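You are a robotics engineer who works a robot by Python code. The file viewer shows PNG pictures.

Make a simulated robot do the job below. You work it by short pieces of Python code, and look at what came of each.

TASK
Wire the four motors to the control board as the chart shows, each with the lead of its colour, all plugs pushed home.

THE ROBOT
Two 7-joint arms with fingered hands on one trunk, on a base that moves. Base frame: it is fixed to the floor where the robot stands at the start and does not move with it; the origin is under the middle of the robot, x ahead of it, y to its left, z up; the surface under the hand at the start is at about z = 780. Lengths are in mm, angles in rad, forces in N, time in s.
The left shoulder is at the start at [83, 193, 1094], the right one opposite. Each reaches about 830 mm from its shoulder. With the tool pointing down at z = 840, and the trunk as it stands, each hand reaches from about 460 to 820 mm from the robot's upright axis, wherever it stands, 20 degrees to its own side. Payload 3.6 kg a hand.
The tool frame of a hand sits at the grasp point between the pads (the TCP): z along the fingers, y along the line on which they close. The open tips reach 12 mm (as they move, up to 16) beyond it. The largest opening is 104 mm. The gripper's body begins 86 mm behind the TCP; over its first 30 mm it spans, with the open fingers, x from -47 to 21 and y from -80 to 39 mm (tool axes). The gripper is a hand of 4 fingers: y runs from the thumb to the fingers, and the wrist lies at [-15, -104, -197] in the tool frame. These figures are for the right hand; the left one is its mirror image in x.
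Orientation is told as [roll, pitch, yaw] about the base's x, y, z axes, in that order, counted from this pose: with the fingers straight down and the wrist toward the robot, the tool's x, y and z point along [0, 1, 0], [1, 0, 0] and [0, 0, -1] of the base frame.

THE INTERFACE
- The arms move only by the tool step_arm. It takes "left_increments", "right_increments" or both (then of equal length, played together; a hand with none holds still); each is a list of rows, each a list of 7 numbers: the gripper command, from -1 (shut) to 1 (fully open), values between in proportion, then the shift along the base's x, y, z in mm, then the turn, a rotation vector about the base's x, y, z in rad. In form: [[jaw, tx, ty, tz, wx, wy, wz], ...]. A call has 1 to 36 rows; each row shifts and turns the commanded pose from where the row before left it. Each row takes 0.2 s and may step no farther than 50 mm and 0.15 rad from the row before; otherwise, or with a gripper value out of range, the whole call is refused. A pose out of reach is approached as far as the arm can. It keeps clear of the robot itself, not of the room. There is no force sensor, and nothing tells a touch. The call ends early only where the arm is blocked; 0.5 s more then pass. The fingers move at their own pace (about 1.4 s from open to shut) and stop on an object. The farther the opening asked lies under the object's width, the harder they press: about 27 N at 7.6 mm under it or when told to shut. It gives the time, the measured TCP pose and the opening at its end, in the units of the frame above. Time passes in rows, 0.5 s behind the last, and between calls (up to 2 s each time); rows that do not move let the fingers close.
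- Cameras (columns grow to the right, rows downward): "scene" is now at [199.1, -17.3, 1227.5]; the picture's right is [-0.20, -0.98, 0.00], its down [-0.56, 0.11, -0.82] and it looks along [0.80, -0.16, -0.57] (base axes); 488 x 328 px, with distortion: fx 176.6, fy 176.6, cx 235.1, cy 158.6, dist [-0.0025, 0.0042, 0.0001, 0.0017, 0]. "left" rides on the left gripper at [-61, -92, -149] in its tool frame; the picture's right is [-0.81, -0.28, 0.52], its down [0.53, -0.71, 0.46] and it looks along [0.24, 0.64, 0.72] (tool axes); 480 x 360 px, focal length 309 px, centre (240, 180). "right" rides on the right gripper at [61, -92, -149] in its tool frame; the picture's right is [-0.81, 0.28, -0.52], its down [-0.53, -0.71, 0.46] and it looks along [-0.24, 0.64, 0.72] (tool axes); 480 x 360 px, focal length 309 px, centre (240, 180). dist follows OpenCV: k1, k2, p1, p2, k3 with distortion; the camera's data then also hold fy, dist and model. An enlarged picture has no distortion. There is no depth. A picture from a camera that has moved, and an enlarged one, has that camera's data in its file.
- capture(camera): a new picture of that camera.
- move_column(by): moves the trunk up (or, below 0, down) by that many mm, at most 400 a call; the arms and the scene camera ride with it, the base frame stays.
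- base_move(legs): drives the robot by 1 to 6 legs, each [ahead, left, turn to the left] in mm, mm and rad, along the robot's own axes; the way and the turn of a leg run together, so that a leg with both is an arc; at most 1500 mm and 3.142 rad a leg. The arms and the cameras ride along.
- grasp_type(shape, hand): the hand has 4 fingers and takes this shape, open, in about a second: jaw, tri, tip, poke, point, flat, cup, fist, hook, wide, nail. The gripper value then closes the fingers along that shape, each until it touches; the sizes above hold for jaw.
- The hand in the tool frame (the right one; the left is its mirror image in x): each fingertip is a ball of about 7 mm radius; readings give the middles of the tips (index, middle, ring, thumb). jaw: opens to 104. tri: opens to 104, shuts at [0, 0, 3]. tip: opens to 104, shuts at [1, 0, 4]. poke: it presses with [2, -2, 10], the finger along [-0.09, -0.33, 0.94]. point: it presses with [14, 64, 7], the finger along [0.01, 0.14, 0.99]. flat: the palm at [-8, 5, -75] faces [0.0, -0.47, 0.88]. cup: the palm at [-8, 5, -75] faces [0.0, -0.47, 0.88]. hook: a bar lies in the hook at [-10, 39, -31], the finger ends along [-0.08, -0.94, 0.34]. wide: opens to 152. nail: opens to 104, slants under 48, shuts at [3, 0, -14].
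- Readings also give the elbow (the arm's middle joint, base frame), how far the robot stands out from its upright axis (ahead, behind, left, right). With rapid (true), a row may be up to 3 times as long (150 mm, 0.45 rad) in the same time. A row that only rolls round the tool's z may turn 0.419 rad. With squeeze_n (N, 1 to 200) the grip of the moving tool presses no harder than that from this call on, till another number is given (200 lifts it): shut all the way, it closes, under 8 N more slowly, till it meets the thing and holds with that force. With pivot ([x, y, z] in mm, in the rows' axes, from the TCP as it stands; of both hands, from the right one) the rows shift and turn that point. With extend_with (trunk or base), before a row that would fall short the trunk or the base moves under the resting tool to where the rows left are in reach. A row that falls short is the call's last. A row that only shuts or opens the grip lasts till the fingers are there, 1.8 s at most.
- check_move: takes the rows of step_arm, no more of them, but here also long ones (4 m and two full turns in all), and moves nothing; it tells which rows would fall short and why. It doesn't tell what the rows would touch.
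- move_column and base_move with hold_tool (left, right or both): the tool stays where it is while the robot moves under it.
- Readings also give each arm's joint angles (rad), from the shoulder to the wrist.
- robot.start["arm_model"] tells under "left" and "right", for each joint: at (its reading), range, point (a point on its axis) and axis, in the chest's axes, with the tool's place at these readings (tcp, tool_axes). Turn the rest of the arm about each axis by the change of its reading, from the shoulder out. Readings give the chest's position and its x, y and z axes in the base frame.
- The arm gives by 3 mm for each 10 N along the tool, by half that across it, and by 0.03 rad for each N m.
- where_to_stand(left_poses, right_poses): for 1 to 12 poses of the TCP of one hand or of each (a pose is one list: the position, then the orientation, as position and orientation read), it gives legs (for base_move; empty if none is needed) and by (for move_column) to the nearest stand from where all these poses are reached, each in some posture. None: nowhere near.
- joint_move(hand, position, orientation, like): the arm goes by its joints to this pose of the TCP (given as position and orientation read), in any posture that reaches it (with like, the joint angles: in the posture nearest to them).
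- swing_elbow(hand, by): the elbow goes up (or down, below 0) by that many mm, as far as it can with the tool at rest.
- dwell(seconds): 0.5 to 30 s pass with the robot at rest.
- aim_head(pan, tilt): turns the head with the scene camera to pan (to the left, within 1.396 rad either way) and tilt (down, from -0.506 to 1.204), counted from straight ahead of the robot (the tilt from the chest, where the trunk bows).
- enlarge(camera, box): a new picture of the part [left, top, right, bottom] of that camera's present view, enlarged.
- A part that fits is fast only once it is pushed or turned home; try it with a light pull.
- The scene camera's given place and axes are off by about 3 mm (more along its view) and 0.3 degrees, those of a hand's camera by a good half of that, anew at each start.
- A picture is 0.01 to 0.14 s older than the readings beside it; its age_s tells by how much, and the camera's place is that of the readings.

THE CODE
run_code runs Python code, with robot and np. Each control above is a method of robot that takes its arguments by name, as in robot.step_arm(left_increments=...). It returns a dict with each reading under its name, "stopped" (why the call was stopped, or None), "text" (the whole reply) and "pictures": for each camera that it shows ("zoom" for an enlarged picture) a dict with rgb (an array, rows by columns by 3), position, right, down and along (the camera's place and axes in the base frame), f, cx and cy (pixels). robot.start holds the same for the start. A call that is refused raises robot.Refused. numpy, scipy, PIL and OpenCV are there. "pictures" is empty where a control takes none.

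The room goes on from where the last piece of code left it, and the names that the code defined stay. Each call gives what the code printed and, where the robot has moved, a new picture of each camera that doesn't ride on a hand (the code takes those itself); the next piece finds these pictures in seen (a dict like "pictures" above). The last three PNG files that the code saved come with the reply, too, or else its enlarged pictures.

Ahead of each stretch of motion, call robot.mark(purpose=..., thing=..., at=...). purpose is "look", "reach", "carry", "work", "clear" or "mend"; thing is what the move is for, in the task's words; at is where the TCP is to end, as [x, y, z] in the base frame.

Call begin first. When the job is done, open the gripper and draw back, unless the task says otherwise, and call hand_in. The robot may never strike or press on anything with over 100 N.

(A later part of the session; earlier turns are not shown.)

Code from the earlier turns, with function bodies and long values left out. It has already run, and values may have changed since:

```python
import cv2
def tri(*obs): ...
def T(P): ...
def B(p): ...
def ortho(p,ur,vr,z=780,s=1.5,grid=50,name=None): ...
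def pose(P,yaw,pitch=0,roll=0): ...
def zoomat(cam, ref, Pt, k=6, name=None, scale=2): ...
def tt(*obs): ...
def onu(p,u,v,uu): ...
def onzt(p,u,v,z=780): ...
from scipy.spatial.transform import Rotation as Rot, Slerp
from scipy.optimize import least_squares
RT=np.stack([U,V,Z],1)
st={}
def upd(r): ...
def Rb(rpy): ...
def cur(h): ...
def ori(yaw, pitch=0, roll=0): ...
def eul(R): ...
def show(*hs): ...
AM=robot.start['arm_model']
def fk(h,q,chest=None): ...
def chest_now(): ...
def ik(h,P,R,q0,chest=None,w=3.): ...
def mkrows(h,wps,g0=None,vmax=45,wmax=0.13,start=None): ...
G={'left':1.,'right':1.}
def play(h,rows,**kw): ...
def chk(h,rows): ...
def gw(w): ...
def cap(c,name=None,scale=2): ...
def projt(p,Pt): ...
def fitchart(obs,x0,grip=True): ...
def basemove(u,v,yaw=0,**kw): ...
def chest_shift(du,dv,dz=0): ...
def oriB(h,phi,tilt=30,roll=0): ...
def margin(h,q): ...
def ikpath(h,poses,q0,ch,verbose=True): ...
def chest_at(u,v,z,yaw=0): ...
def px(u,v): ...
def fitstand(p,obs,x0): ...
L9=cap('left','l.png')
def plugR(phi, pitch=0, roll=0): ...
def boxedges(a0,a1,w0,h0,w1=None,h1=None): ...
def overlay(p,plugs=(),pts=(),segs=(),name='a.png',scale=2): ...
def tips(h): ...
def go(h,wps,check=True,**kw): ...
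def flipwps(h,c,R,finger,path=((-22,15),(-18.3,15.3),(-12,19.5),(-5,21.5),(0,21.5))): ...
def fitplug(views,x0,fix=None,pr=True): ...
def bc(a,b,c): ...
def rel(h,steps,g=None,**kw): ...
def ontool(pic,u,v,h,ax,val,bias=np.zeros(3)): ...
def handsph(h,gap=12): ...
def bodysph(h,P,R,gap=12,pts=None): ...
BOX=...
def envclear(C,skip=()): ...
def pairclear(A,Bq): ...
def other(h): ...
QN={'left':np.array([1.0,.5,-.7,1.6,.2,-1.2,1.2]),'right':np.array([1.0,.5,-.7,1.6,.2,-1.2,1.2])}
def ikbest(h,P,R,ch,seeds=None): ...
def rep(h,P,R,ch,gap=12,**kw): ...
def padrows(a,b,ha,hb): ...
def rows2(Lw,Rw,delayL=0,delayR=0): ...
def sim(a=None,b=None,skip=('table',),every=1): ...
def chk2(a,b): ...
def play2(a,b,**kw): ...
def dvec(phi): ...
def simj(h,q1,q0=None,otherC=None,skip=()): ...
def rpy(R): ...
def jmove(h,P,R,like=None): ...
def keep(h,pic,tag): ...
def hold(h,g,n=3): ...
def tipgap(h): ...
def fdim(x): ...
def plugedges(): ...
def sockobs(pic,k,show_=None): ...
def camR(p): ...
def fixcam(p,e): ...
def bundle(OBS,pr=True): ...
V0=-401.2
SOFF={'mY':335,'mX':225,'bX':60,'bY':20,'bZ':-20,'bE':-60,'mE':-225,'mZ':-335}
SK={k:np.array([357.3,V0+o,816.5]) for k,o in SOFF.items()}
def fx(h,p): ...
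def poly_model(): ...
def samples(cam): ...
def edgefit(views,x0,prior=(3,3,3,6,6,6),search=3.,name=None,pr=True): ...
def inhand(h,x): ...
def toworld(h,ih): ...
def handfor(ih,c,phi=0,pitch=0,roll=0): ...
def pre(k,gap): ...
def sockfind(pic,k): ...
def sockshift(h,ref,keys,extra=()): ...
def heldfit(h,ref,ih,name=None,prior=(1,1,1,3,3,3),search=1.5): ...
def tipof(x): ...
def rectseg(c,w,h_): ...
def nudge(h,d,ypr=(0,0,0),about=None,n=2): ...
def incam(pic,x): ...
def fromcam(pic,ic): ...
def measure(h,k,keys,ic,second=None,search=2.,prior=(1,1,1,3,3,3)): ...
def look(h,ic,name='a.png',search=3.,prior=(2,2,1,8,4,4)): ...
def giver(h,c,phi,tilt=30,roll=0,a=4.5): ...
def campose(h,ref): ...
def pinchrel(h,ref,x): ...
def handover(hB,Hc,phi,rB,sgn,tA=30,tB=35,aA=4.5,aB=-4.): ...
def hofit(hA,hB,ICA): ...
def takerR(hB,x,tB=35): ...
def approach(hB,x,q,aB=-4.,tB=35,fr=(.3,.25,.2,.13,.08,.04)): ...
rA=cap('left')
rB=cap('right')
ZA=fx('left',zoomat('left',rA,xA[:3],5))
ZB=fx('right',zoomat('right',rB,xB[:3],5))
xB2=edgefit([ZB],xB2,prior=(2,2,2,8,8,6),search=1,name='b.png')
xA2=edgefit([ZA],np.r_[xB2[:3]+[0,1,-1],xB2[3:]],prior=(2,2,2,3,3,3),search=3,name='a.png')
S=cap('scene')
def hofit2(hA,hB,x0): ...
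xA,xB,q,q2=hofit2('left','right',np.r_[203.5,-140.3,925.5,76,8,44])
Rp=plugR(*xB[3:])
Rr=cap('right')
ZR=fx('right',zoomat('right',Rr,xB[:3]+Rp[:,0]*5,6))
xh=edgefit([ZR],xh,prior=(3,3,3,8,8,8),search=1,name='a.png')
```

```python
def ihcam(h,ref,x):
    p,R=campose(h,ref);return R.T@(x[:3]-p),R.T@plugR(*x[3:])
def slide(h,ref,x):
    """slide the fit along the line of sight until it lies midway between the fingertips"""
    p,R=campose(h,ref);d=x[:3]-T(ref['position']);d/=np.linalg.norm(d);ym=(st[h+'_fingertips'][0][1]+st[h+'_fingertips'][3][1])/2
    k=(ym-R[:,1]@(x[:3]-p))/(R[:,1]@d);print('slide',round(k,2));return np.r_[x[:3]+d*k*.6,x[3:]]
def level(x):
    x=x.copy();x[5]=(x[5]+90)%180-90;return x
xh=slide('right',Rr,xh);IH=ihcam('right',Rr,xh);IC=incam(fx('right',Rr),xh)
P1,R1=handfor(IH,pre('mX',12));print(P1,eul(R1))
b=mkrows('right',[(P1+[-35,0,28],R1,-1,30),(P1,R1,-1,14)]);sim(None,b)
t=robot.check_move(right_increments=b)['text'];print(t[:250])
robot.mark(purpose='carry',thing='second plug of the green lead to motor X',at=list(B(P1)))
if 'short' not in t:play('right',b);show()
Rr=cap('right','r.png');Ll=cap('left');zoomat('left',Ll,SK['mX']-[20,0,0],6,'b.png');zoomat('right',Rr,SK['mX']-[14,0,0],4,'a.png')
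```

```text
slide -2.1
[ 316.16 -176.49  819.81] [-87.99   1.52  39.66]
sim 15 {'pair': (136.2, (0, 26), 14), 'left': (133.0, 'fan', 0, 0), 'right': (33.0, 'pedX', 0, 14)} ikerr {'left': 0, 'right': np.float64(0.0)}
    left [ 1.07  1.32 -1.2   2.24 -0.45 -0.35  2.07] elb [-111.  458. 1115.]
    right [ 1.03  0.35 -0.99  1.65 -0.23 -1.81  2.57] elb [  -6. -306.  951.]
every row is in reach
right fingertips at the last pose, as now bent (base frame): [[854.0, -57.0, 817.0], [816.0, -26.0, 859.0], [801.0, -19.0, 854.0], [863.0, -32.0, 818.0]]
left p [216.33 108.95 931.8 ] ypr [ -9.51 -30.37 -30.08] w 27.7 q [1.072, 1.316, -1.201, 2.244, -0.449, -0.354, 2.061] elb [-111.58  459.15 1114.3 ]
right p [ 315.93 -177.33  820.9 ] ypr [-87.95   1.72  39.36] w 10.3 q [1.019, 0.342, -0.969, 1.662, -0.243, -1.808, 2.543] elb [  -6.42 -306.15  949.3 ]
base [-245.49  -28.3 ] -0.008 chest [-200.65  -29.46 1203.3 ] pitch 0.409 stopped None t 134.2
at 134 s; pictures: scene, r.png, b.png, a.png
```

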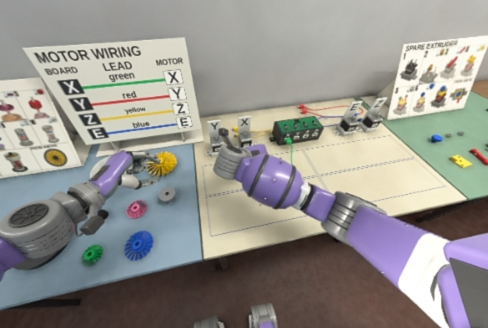

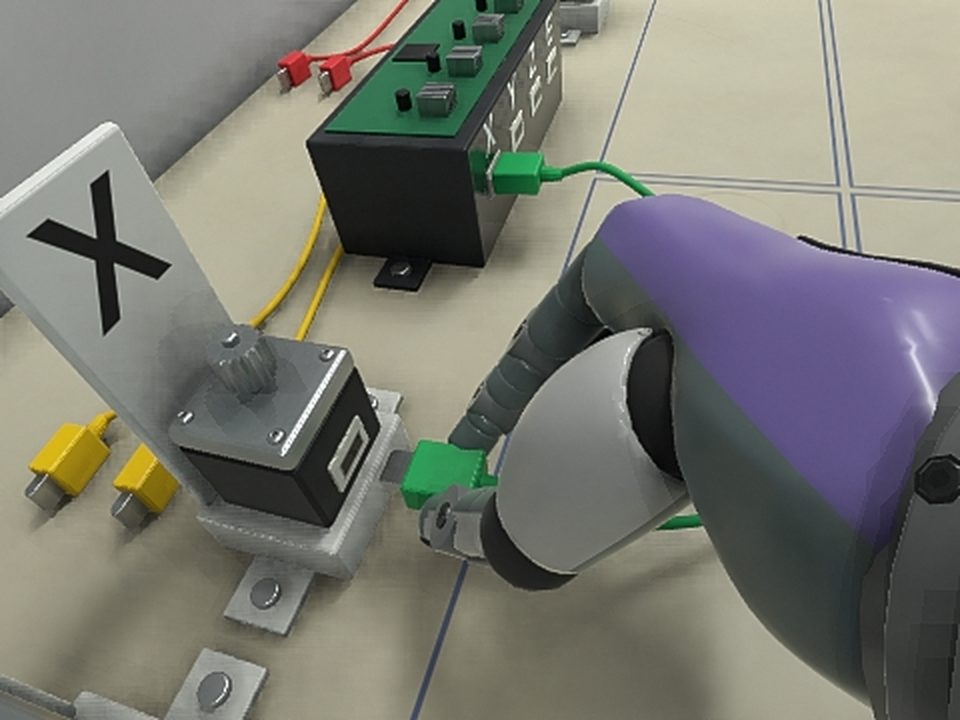

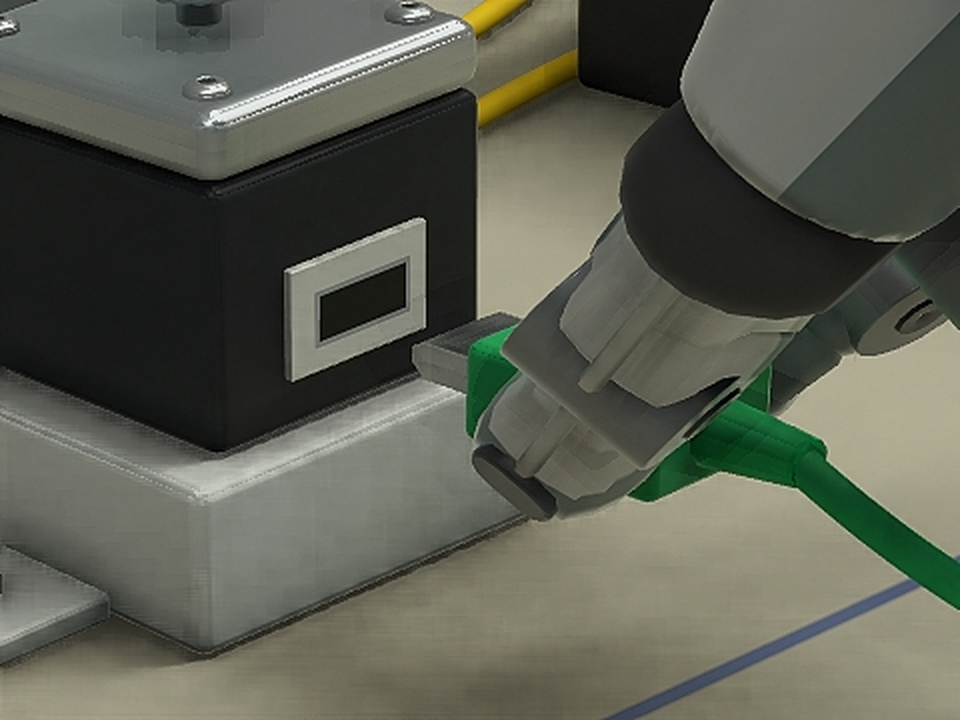

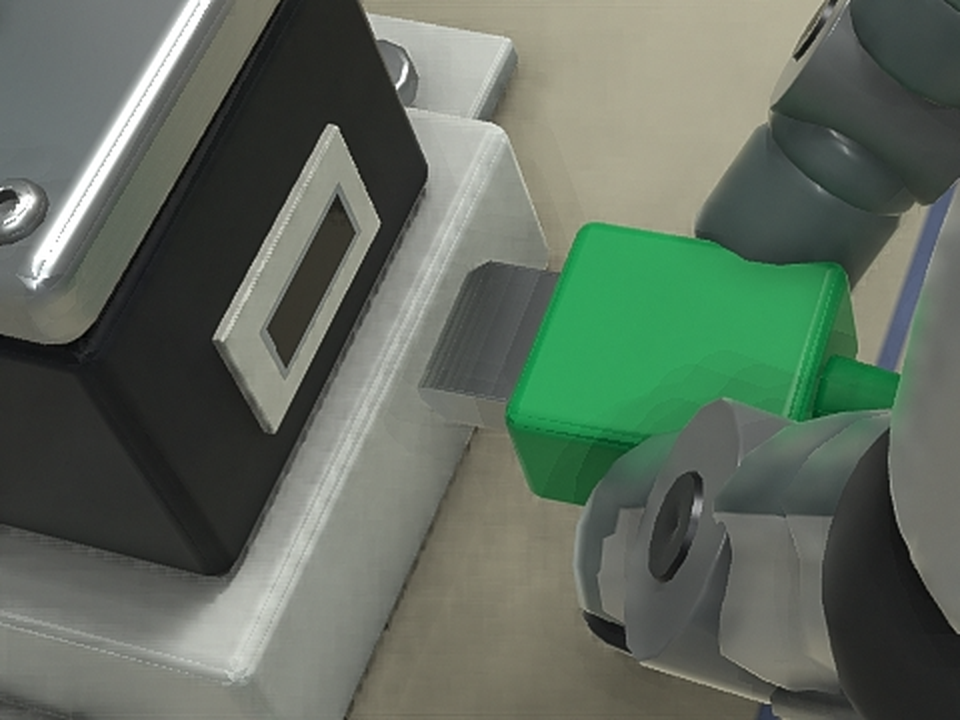

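```python
def sockfind(pic,k,thr=.8):
    best=None;s0=SK[k].copy()
    for du in(0,-1.2,1.2,-2.4,2.4,-3.6,3.6,-5,5):
        SK[k]=s0+[du,0,0];uv,sc,P=sockobs(pic,k);dd=np.linalg.norm(P-s0)
        if sc>thr and(best is None or dd<best[3]):best=(uv,sc,P,dd)
    SK[k]=s0;return best
def sockshift(h,ref,keys):
    ob=[]
    for k in keys:
        pic=fx(h,zoomat(h,ref,SK[k],6));b=sockfind(pic,k)
        if b is None:print('no',k,end=' | ');continue
        ob.append((pic,SK[k],b[0]));print(k,round(b[1],2),end=' | ')
    if not ob:return None,None
    f=lambda t:np.r_[np.concatenate([(projt(p,P+t)-uv)*np.linalg.norm(B(P)-p['position'])/p['f']/.1 for p,P,uv in ob]),t/2.]
    s=least_squares(f,np.zeros(3));print('shift',s.x);return s.x,np.linalg.inv(s.jac.T@s.jac)
def align(h,k,ic,keys=None,keys2=None,two=True):
    ref=cap(h);x0=fromcam(fx(h,ref),ic);pic=fx(h,zoomat(h,ref,x0[:3]+plugR(*x0[3:])[:,0]*8,5))
    x=edgefit([pic],x0,prior=(1,1,1,4,4,4),search=2.,name='a.png');print('   slip',x-x0)
    t,C=sockshift(h,ref,keys or [k]);D=[]
    def add(x,t,C,pic,sp,sl):
        v=x[:3]-T(pic['position']);v/=np.linalg.norm(v);Cp=sp**2*np.eye(3)+sl**2*np.outer(v,v);d=tipof(x)-SK[k]-t;D.append((d,np.linalg.inv(C+Cp)));print('   d',d)
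    add(x,t,C,pic,.15,1.)
    if two:
        o=other(h);r2=cap(o);t2,C2=sockshift(o,r2,keys2 or [k])
        if t2 is not None:
            p2=fx(o,zoomat(o,r2,x[:3],6));x2=edgefit([p2],np.r_[x[:3]-t+t2,x[3:]],prior=(1.5,1.5,1.5,2,2,2),search=3,name='b.png');add(x2,t2,C2,p2,.3,3.)
    A=sum(w for d,w in D);d=np.linalg.solve(A,sum(w@d for d,w in D));print('=> tip - socket',d,'sd',np.sqrt(np.diag(np.linalg.inv(A))),'ypr',level(x)[3:])
    return x,d,incam(pic,x)
xp,d,IC=align('right','mX',IC)
```

```text
edgefit [ 325.95 -177.43  818.37    1.56    0.63   -0.24] n [179]
   slip [-0.23 -0.08 -0.58  1.54  0.47 -0.41]
mX 0.97 | shift [ 1.58 -2.7   2.39]
   d [-12.63   2.02  -0.74]
mX 0.98 | shift [-0.17 -0.75  0.97]
edgefit [ 324.24 -175.42  817.32    0.81   -0.56    0.56] n [170]
   d [-12.59   1.81   0.05]
=> tip - socket [-13.26   2.66   0.48] sd [0.39 0.39 0.53] ypr [ 1.56  0.63 -0.24]
at 134 s; pictures: a.png, b.png
```

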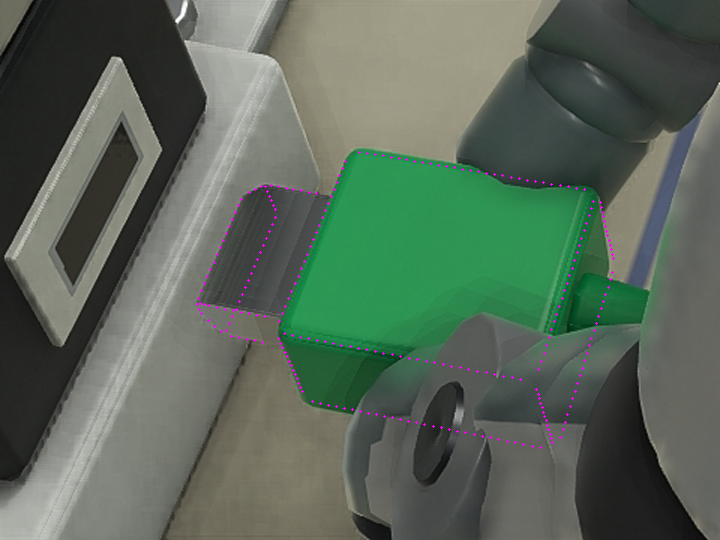

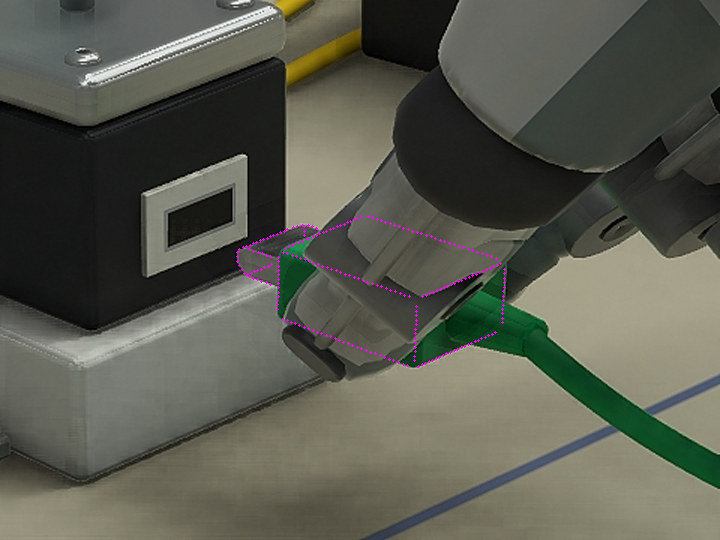

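```python
def closein(h,xp,d,gap=2.5,what=''):
    x=level(xp);mv=np.array([-gap,0,0])-d;robot.mark(purpose='carry',thing=what,at=list(B(cur(h)[0]+mv)))
    p,R=cur(h);Rd=plugR(*(-x[3:]*.85));about=tipof(xp);dp=mv+(Rd@(p-about)-(p-about));rv=Rot.from_matrix(Rd).as_rotvec()
    rows=[]
    for fa,fl in((.35,.5),(.35,.35),(.3,.15)):rows.append([float(G[h])]+list(map(float,RT@(dp*[fa,fl,fl])))+list(map(float,RT@rv*fl)))
    return play(h,rows)
closein('right',xp,d,2.5,'second plug of the green lead to motor X')
xp,d,IC=align('right','mX',IC)
```

```text
edgefit [ 335.86 -177.84  815.48    1.94   -3.14    0.66] n [205]
   slip [ 0.01  0.08  0.12  1.41 -3.19  0.45]
mX 0.91 | shift [ 0.34 -1.5   0.99]
   d [-1.52  0.55 -0.89]
no mX | => tip - socket [-1.52  0.55 -0.89] sd [0.9  0.99 1.82] ypr [ 1.94 -3.14  0.66]
at 135 s; pictures: scene, a.png
```

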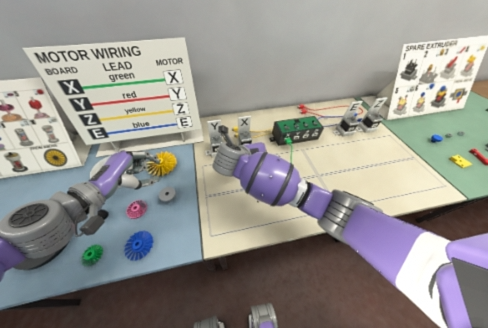

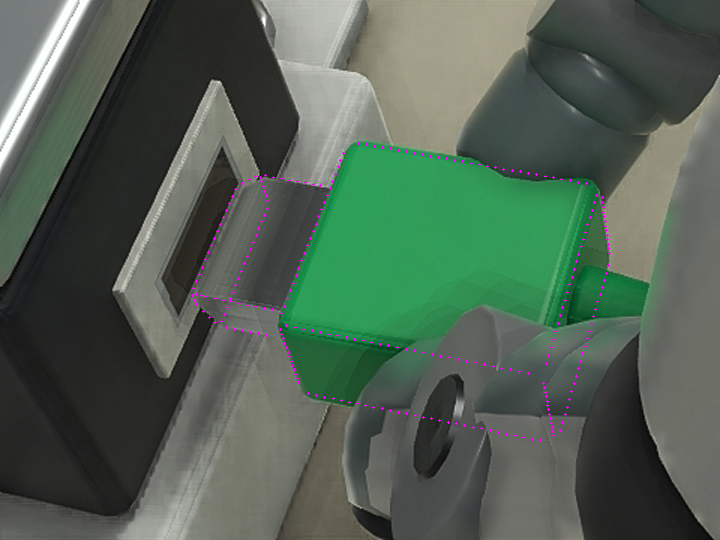

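```python
xp,d,IC=align('right','mX',IC,keys2=['mY'])
Ll=cap('left');zoomat('left',Ll,SK['mX']-[8,0,0],6,'c.png')
```

```text
edgefit [ 335.83 -177.79  815.55    2.07   -3.35    0.85] n [202]
   slip [-0.03  0.04  0.07  0.12 -0.22  0.19]
mX 0.91 | shift [ 0.34 -1.5   0.99]
   d [-1.56  0.64 -0.75]
mY 0.98 | shift [-0.09 -0.78  0.71]
edgefit [ 335.85 -177.49  815.82    0.43   -1.58    1.3 ] n [164]
   d [-1.07 -0.36 -0.83]
=> tip - socket [-1.83  0.88 -0.23] sd [0.39 0.38 0.56] ypr [ 2.07 -3.35  0.85]
at 135 s; pictures: a.png, b.png, c.png
```

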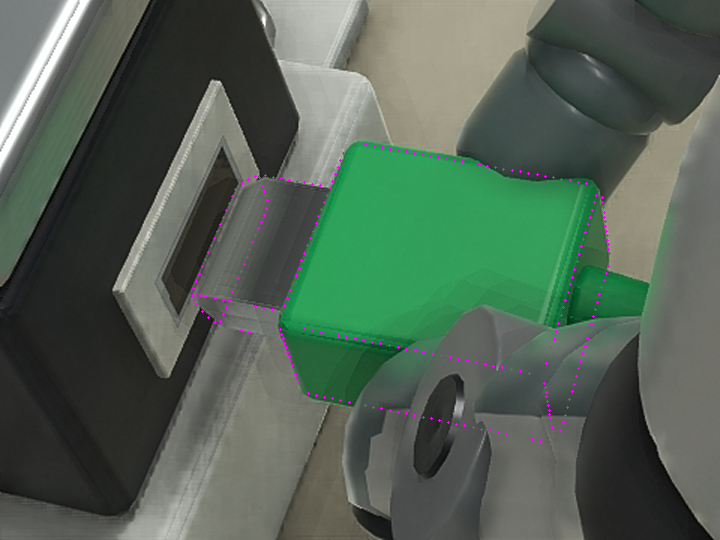

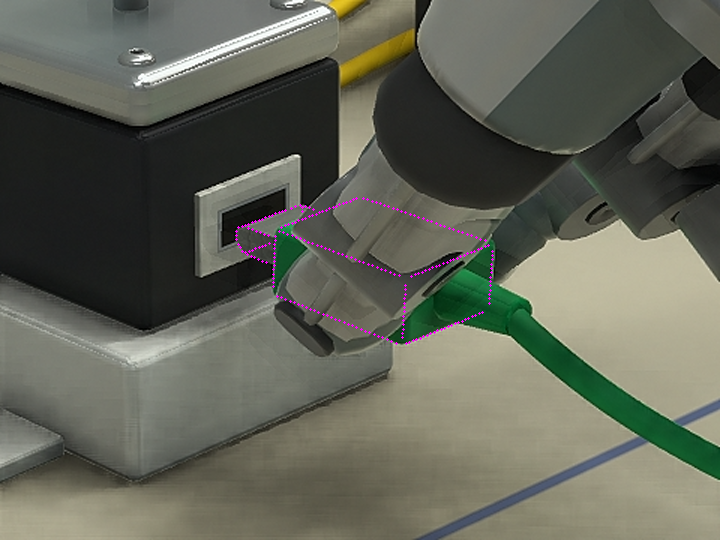

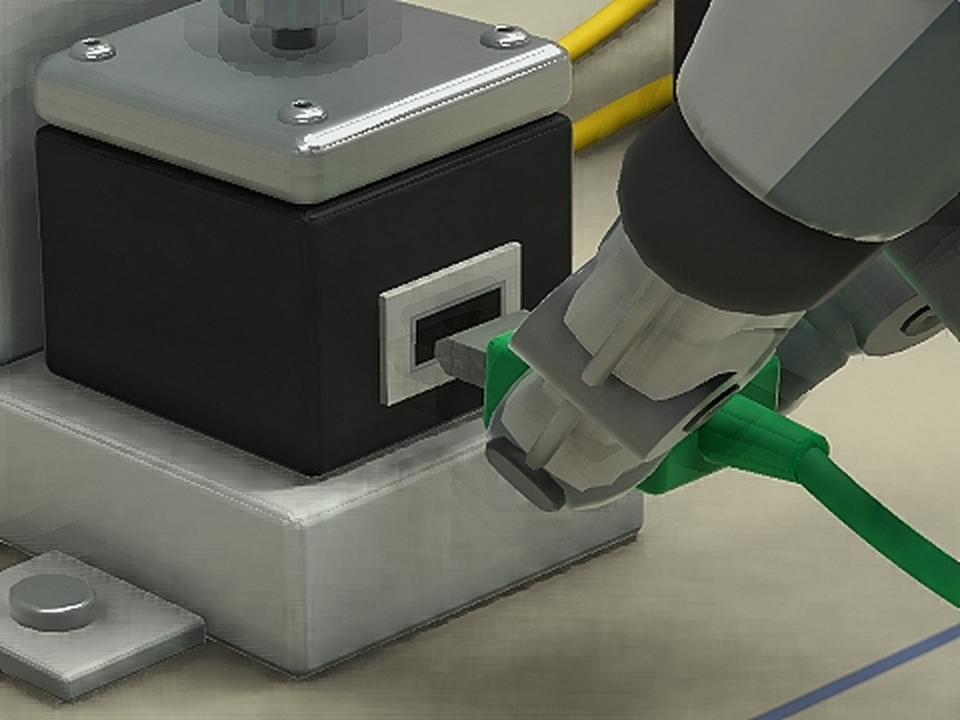

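```python
def pushrows(h,steps,mouth):
    """steps: (du,dv,dz,yaw deg about the mouth)"""
    p,_=cur(h);rows=[]
    for du,dv,dz,yw in steps:
        Rd=plugR(yw);arm=p-mouth;dp=np.array([du,dv,dz])+(Rd@arm-arm);p=p+[min(du,.6*du),0,0]
        if p[0]>mouth[0]-17:p[0]=mouth[0]-17
        rows.append([float(G[h])]+list(map(float,RT@dp))+list(map(float,RT@[0,0,np.radians(yw)])))
    return rows
mouth=tipof(xp)-d;sg=-1
robot.mark(purpose='work',thing='second plug of the green lead into motor X',at=list(B(cur('right')[0]+[11,0,0])))
play('right',pushrows('right',[(.8,-.8,.2,0),(2,0,0,0),(2,0,0,0),(2,0,0,sg*1.2),(2,0,0,sg*1.2),(2,0,0,sg*1.2),(2,0,0,sg*.6)],mouth));show('right')
xq=look('right',IC)
```

```text
right p [ 335.59 -179.31  819.1 ] ypr [-93.22   1.78  39.88] w 10.3 q [1.061, 0.26, -0.939, 1.515, -0.264, -1.81, 2.58] elb [   5.93 -280.5   952.7 ]
base [-245.58  -28.35] -0.008 chest [-201.5  -30.5 1203.2] pitch 0.408 stopped None t 136.8
edgefit [ 343.53 -179.65  816.09    0.37   -1.65   -1.11] n [189]
   slip in hand [-1.74 -0.18 -0.85  2.64  1.56 -1.54] tips [1.4, 13.6, 3.8] [-1.8, -13.3, 3.2]
at 137 s; pictures: scene, a.png
```

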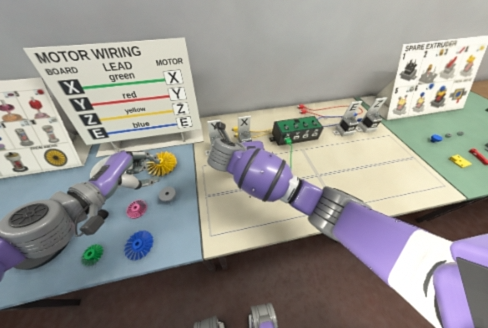

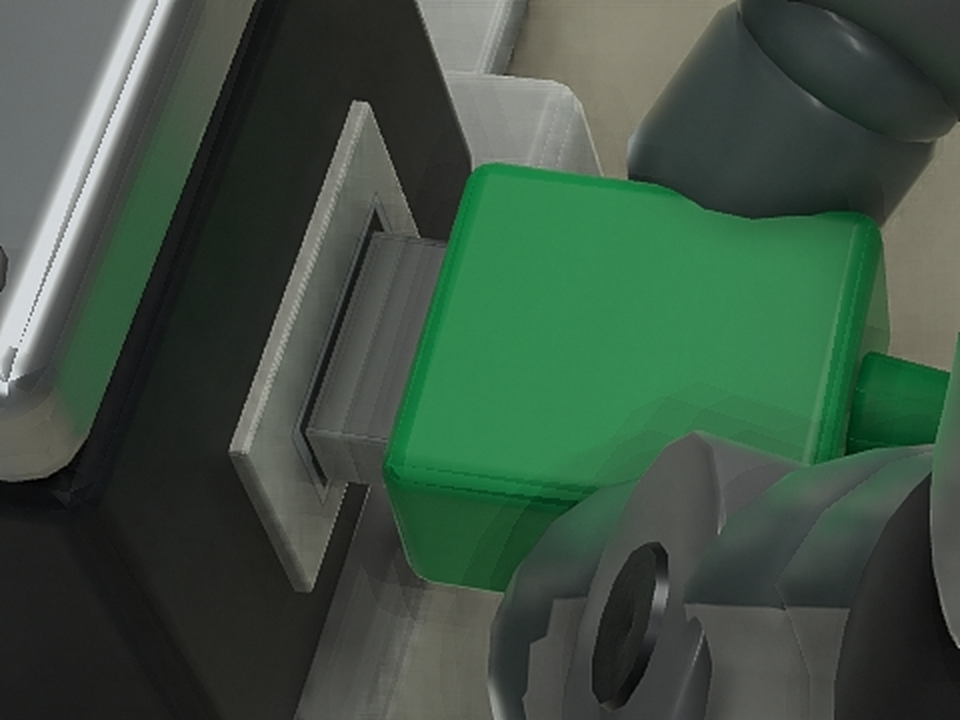

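```python
play('right',pushrows('right',[(1.9,0,0,0)]*4,mouth));show('right')
xq=look('right',IC)
```

```text
right p [ 340.33 -178.16  821.1 ] ypr [-93.33   1.78  39.99] w 10.8 q [1.072, 0.25, -0.934, 1.489, -0.264, -1.799, 2.576] elb [   8.9  -280.04  952.3 ]
base [-245.58  -28.35] -0.008 chest [-201.94  -30.48 1203.2 ] pitch 0.407 stopped None t 137.9
edgefit [ 348.38 -179.25  817.62   -0.69   -1.91   -3.24] n [162]
   slip in hand [-0.91 -0.46  0.07  1.56  1.3  -3.54] tips [0.1, 14.0, 4.4] [-2.8, -12.9, 1.5]
at 138 s; pictures: scene, a.png
```

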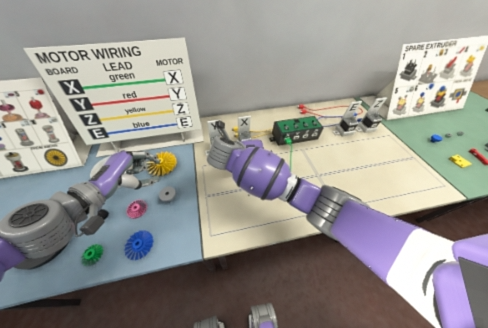

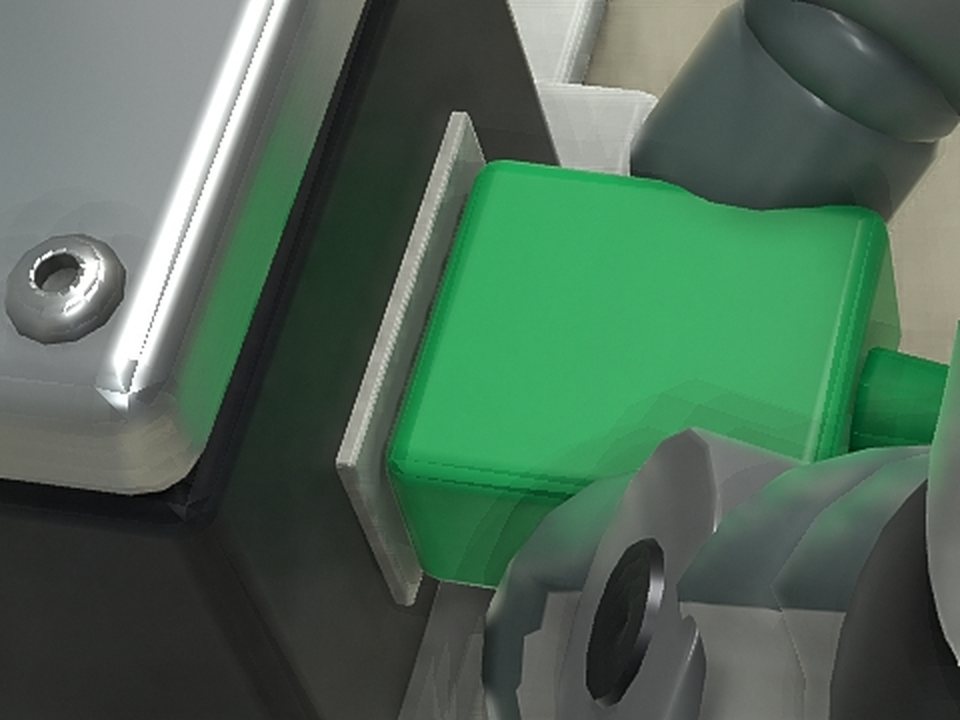

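```python
rel('right',[[.75,0,0]]*2);xq=look('right',IC,'a.png')
play('right',pushrows('right',[(-3.5,0,0,-sg*1.4),(-3.5,0,0,-sg*1.4),(-3,0,0,-sg*1.),(-2,0,0,0)],mouth));xq=look('right',IC,'b.png')
```

```text
edgefit [ 349.07 -178.85  818.23   -0.36    5.09   -1.76] n [146]
   slip in hand [-0.51 -0.09  0.5   1.91  8.23 -2.04] tips [0.1, 14.0, 4.4] [-2.8, -12.9, 1.5]
edgefit [ 348.5  -178.53  817.09    0.91   -2.33    0.98] n [133]
   slip in hand [ 2.09  0.34  0.48 -0.48  1.02  0.37] tips [0.7, 12.9, 3.7] [-0.8, -14.7, 3.2]
at 140 s; pictures: scene, a.png, b.png
```

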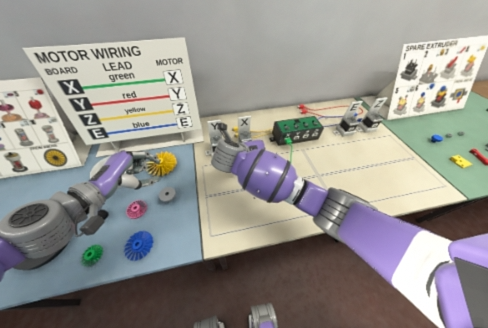

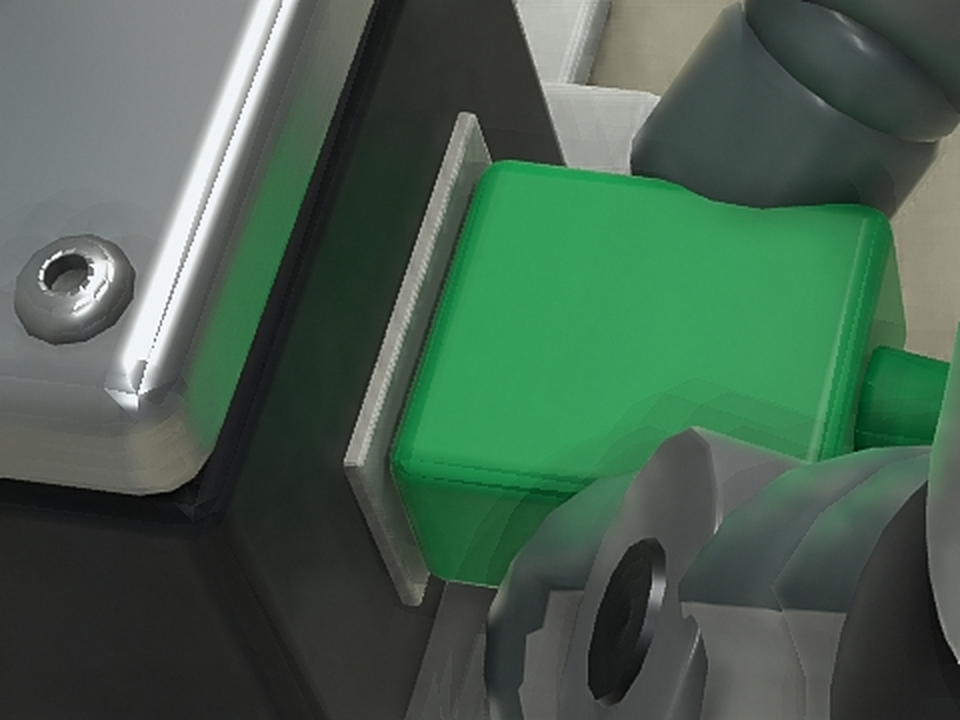

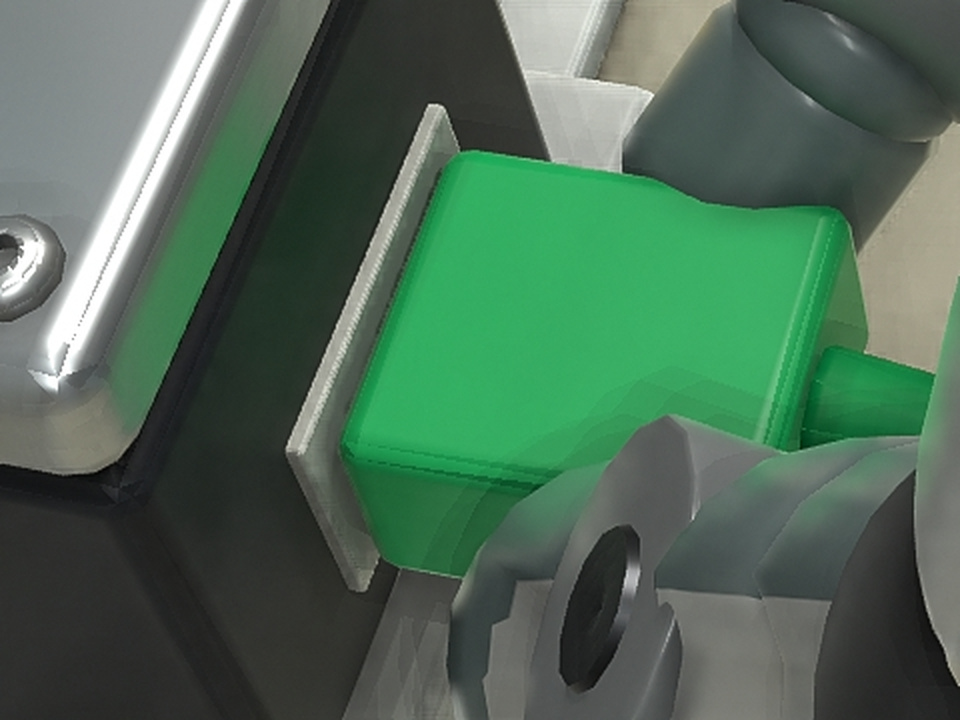

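```python
def release(h,what,back=45,fwd=1.5):
    p,R=cur(h);robot.mark(purpose='clear',thing=what,at=list(B(p-back*R[:,2])))
    rows=[[-1.,*map(float,RT@[fwd,0,0]),0,0,0]]+[[gw(29),0,0,0,0,0,0]]*4+mkrows(h,[(p-back*R[:,2],None,gw(32),15)],g0=gw(29))
    return play(h,rows)
Rr=cap('right');tY,_=sockshift('right',Rr,['bY','bZ'])
def tablefit(h,ref,c,phi,roll=90,name=None,z=None,search=5,k=6):
    z=(789. if abs(roll)>45 else 785.7) if z is None else z
    pic=fx(h,zoomat(h,ref,[c[0],c[1],z],k));x=edgefit([pic],[c[0],c[1],z,phi,0,roll],prior=(6,6,.5,10,3,10),search=search,pr=False)
    return edgefit([pic],np.r_[x[:2],z,x[3:]],prior=(3,3,.5,10,3,10),search=2,name=name)
Rf=fx('right',Rr)
release('right','second plug of the green lead')
Rr=cap('right','r.png');zoomat('right',Rr,SK['mX']-[10,0,0],6,'b.png')
Y1=tablefit('right',Rr,[482,-163],95,name='a.png')
```

```text
bY 0.81 | bZ 0.81 | shift [ 0.74 -1.4   1.24]
edgefit [ 488.12 -166.52  789.23   94.1    -1.01   92.97] n [246]
at 143 s; pictures: scene, r.png, b.png, a.png
```

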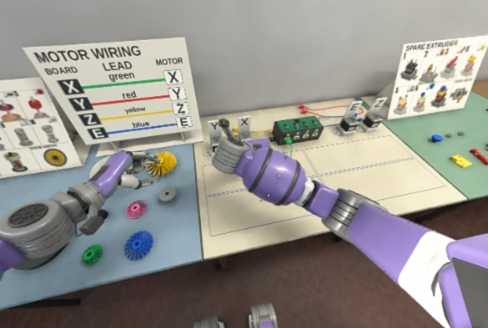

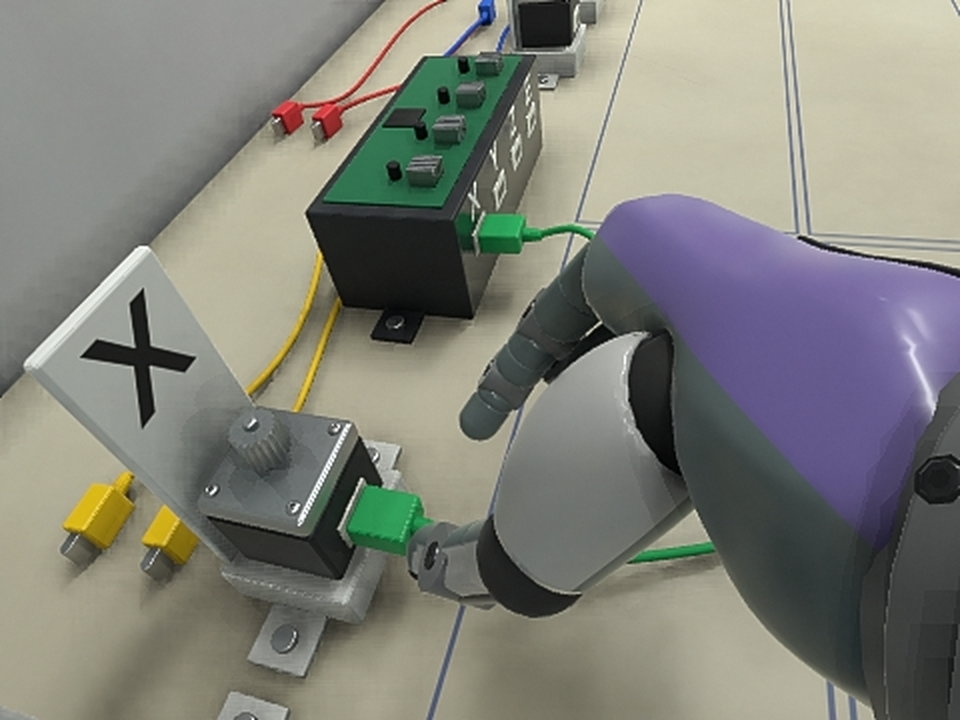

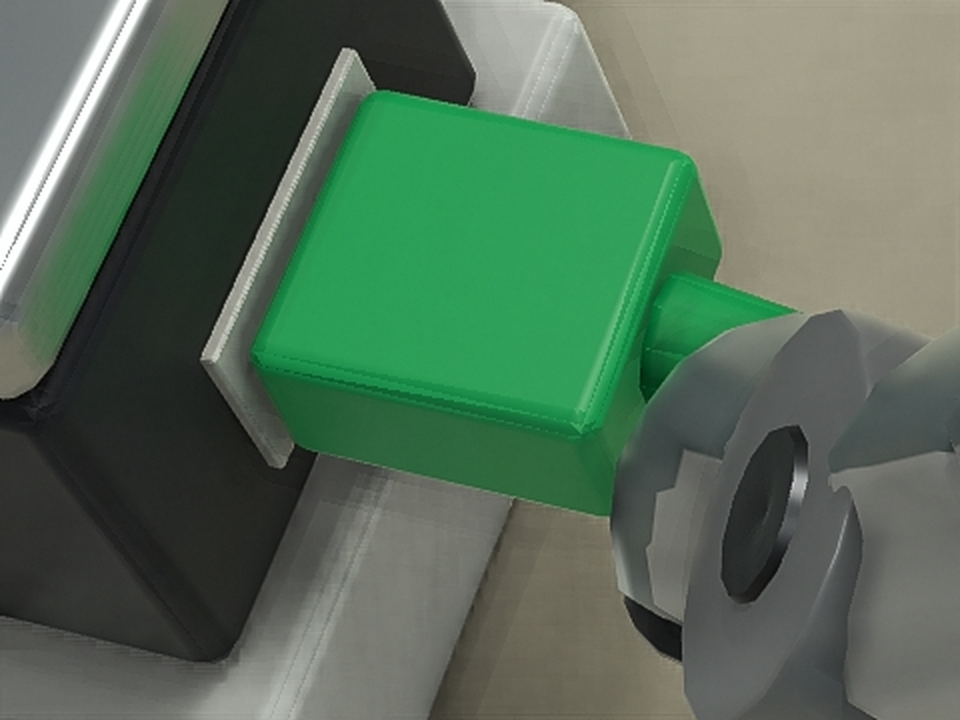

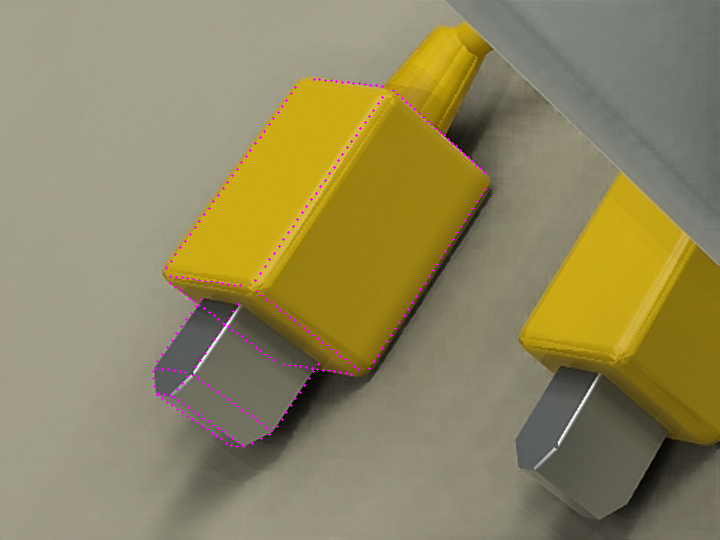

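```python
Ll=cap('left');A1=fx('left',zoomat('left',Ll,[403,-176,900],6,'a.png'));A2=fx('right',zoomat('right',Rr,[403,-176,905],3,'b.png'))
for du in(401,404):print(projt(A1,[du,-153,915])*2,projt(A1,[du,-199,915])*2,projt(A2,[du,-153,915])*2,projt(A2,[du,-199,915])*2)
S=cap('scene');zoomat('scene',S,[240,-280,800],2.5,'c.png')
```

```text
[357.24 279.71] [659.38 190.25] [112.44 486.85] [463.08 119.23]
[338.23 277.11] [639.14 188.27] [ 84.22 482.04] [437.74 116.98]
at 143 s; pictures: a.png, b.png, c.png
```

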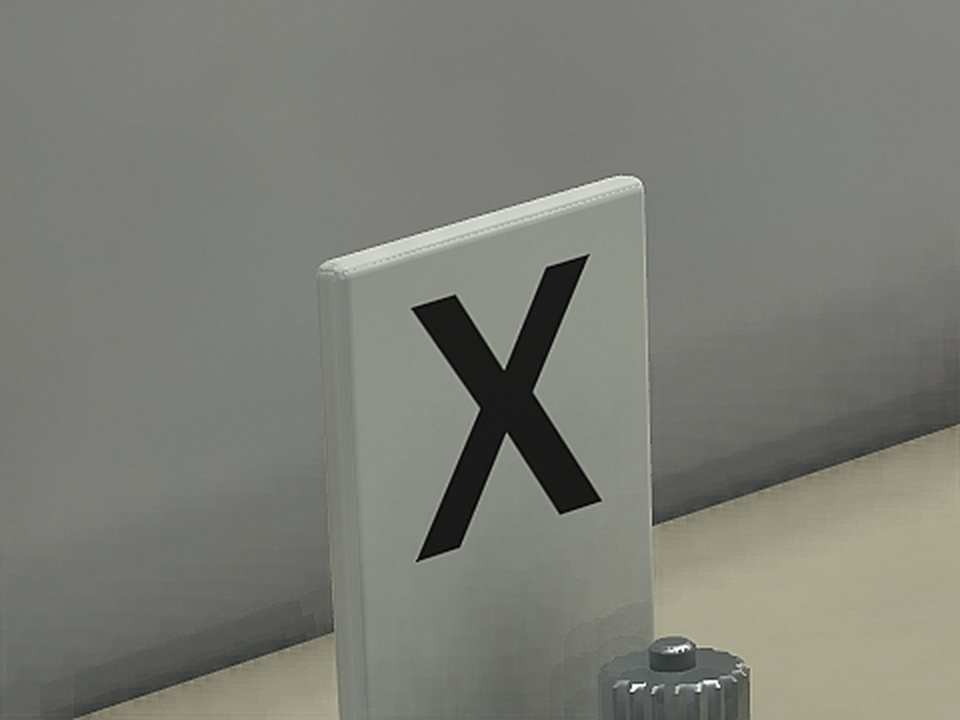

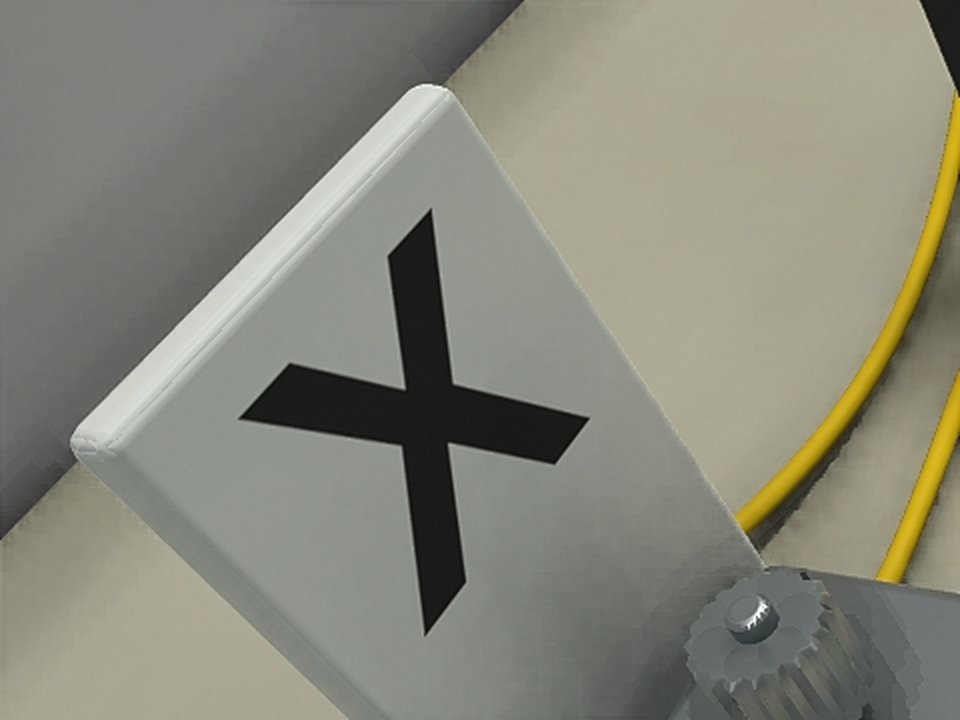

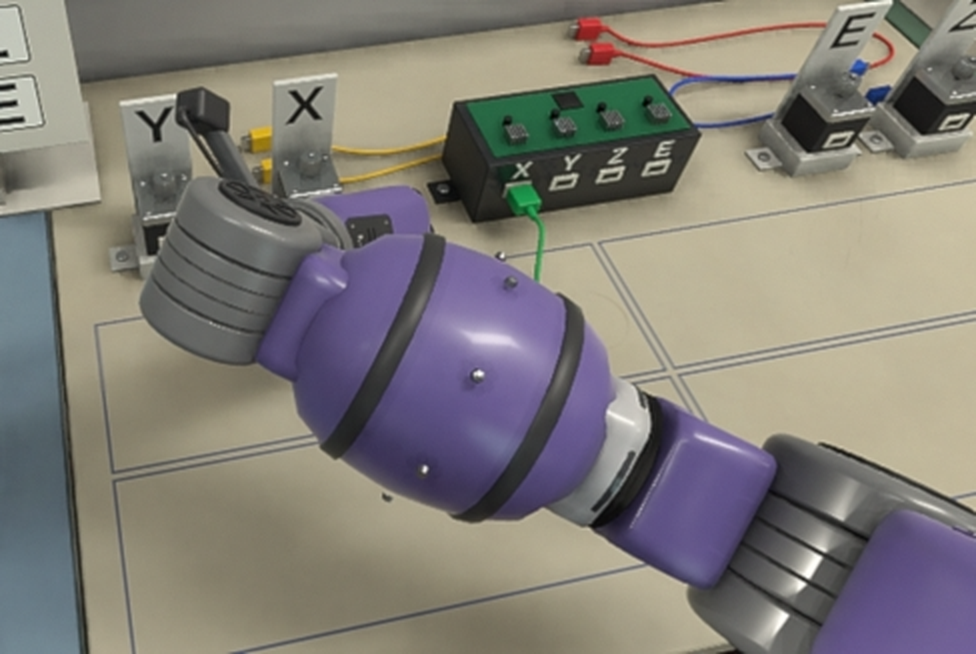

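```python
MV={k:V0+SOFF['m'+k] for k in 'YXEZ'}
BOX.update(board=([358,-492,780],[431,-310,848]),sinks=([370,-470,845],[400,-332,859]))
for k,v in MV.items():
    BOX['ped'+k]=([353,v-28,780],[411,v+28,805]);BOX['mot'+k]=([358,v-21.5,780],[401,v+21.5,850]);BOX['pul'+k]=([371,v-8,845],[388,v+8,871]);BOX['plate'+k]=([402,v-24,780],[407,v+24,917])
def axes(h,q,ch):
    m=AM[h];R=np.eye(3);out=[]
    for i in range(7):
        a=np.array(m['axis'][i]);a/=np.linalg.norm(a);out.append(ch[1]@R@a);R=R@Rot.from_rotvec(a*(q[i]-m['at'][i])).as_matrix()
    return out
def full(h,q,ch,gap=30):
    P,R,pts=fk(h,q,ch);C=bodysph(h,P,R,gap,pts);C[26,3]=45;C[27,3]=22;a=axes(h,q,ch)[5];e1=np.cross(a,[.3,.4,.8]);e1/=np.linalg.norm(e1);e2=np.cross(a,e1)
    rim=[np.r_[pts[5]+s*36*a+37*(np.cos(t)*e1+np.sin(t)*e2),9] for s in(-1,1) for t in np.arange(0,6.28,.4)]
    return np.vstack([C,rim])
def scan(h,c,phi,chs,tilts=(0,15,30),rolls=(0,12,24),dys=(0,),sgn=1,flip=True):
    out=[]
    for nm,ch in chs.items():
        q=QN[h]
        for t in tilts:
            for ro in rolls:
                for dy in dys:
                    P,R=giver(h,c,phi+dy,t,sgn*ro);q,e=ikbest(h,P,R,ch,seeds=[QN[h]]);cl=envclear(full(h,q,ch),skip=('table',))[0]
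                    print(nm,'t',t,'r',ro,'dy',dy,'err',round(e,1),'q4',round(q[3],2),cl,'pitch',round(eul(R)[1]))
scan('left',[487.5,-165,790],94,{'1200':chest_at(-200,-250,1200),'1120':chest_at(-200,-250,1120)},sgn=-1)
```

```text
1200 t 0 r 0 dy 0 err 0.0 q4 0.91 (-11.9, 'plateX', 25) pitch 0
1200 t 0 r 12 dy 0 err 0.1 q4 0.41 (19.2, 'plateX', 25) pitch 12
1200 t 0 r 24 dy 0 err 31.2 q4 0.2 (21.8, 'plateX', 12) pitch 24
1200 t 15 r 0 dy 0 err 0.0 q4 0.96 (-7.1, 'plateY', 25) pitch 0
1200 t 15 r 12 dy 0 err 0.0 q4 0.59 (16.6, 'plateY', 25) pitch 12
1200 t 15 r 24 dy 0 err 23.1 q4 0.2 (24.1, 'chart', 49) pitch 24
1200 t 30 r 0 dy 0 err 0.0 q4 0.92 (-24.5, 'plateY', 25) pitch 0
1200 t 30 r 12 dy 0 err 0.0 q4 0.61 (-9.0, 'chart', 46) pitch 12
1200 t 30 r 24 dy 0 err 17.7 q4 0.2 (-13.0, 'chart', 26) pitch 24
1120 t 0 r 0 dy 0 err 0.0 q4 1.21 (-11.9, 'plateX', 25) pitch 0
1120 t 0 r 12 dy 0 err 0.0 q4 0.9 (19.3, 'plateX', 25) pitch 12
1120 t 0 r 24 dy 0 err 5.1 q4 0.2 (45.1, 'pedX', 8) pitch 24
1120 t 15 r 0 dy 0 err 0.0 q4 1.26 (-7.1, 'plateY', 25) pitch 0
1120 t 15 r 12 dy 0 err 0.0 q4 0.99 (16.6, 'plateY', 25) pitch 12
1120 t 15 r 24 dy 0 err 0.0 q4 0.46 (18.2, 'chart', 29) pitch 24
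1120 t 30 r 0 dy 0 err 0.0 q4 1.25 (-24.5, 'plateY', 25) pitch 0
1120 t 30 r 12 dy 0 err 0.0 q4 1.03 (-9.0, 'chart', 47) pitch 12
1120 t 30 r 24 dy 0 err 0.0 q4 0.64 (-15.9, 'chart', 26) pitch 24
at 143 s; pictures: none, as the robot has not moved
```

```python
Y2=tablefit('right',Rr,[448,-169],94,search=3)
Zc=fx('right',zoomat('right',Rr,[445,-245,787],3,'a.png'));Zl=fx('left',zoomat('left',Ll,[445,-230,787],6))
def cordpts(pic,col,z,n=400):
    hsv=cv2.cvtColor(pic['rgb'],cv2.COLOR_RGB2HSV);H=hsv[...,0].astype(int)
    m=((np.abs((H-{'y':24,'r':178,'b':110,'g':70}[col]+90)%180-90)<9)&(hsv[...,1]>140)&(hsv[...,2]>50))
    v,u=np.nonzero(m);i=np.random.default_rng(0).choice(len(u),min(n,len(u)),replace=False);return np.array([onzt(pic,a,b,z) for a,b in zip(u[i],v[i])])
for z in(783,787):
    Pc=cordpts(Zc,'y',z,1500)
    print(z,[(v,np.round(np.percentile(Pc[np.abs(Pc[:,1]-v)<4,0],[12,88]),1).tolist()) for v in(-235,-250,-265,-280) if (np.abs(Pc[:,1]-v)<4).sum()>3])
ortho(fx('left',L9),(380,560),(-330,-110),z=786,s=4,grid=20,name='b.png')
chN=chest_at(-200,-270,1140)
for t,ro in((8,-13),(10,-14)):
    P,R=giver('left',[487.5,-165,792],94,t,ro,5.5);q,e=ikbest('left',P,R,chN,seeds=[QN['left']]);print(q,e,envclear(full('left',q,chN),skip=('table',)))
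for t,ro in((25,0),(30,5),(35,0)):
    R=oriB('right',90,t,ro);P=np.array([434,-222,787.5])-R@[0,-1,3.5];q,e=ikbest('right',P,R,chN,seeds=[QN['right']]);print(eul(R),q,e,envclear(full('right',q,chN,18),skip=('table',)))
for tA,tB,aA in((8,35,5.5),(8,42,5.5),(10,40,5.5)):
    (PA,RA),(PB,RB)=handover('right',[220,-380,930],70,35,-1,tA,tB,aA,-4.5);print(tA,tB,pairclear(bodysph('left',PA,RA,9),bodysph('right',PB,RB,30)),pairclear(bodysph('left',PA,RA,9),bodysph('right',PB-20*RB[:,2],RB,30)),pairclear(bodysph('left',PA,RA,9),bodysph('right',PB,RB,15)))
```

```text
edgefit [ 448.09 -168.58  789.03   94.52   -1.36   94.09] n [202]
783 [(-250, [430.5, 462.9]), (-265, [433.4, 460.5]), (-280, [435.6, 458.9])]
787 [(-235, [426.1, 429.6]), (-250, [428.0, 459.3]), (-265, [430.5, 456.3]), (-280, [433.2, 455.3])]
[ 1.55  0.19 -0.69  0.88  0.6  -1.28  0.51] 0.004401773782586808 [(24.1, 'plateX', 25), (30.9, 'plateY', 25), (42.6, 'pedX', 9)]
[ 1.55  0.2  -0.68  0.85  0.64 -1.27  0.5 ] 0.0010048075393362195 [(27.5, 'plateX', 25), (29.5, 'plateY', 25), (43.2, 'pedX', 9)]
[-0.  0. 25.] [ 1.28  0.18 -0.8   1.35  0.47 -1.06  0.9 ] 0.00515370294805389 [(11.5, 'board', 23), (12.0, 'pedX', 7), (17.3, 'plateX', 7)]
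[-0.  5. 30.] [ 1.32  0.2  -0.81  1.29  0.64 -1.03  0.9 ] 0.0066348175119351985 [(3.7, 'board', 23), (11.6, 'sinks', 24), (12.1, 'pedX', 7)]
[-0.  0. 35.] [ 1.25  0.24 -0.79  1.35  0.63 -0.89  0.9 ] 0.00548048856120848 [(-6.7, 'board', 23), (-0.9, 'sinks', 24), (12.1, 'pedX', 7)]
8 35 (4.7, (8, 7)) (8.8, (2, 7)) (2.3, (8, 7))
8 42 (4.4, (8, 7)) (11.0, (2, 7)) (2.0, (8, 7))
10 40 (4.8, (8, 7)) (10.9, (2, 7)) (2.4, (8, 7))
at 143 s; pictures: a.png, b.png
```

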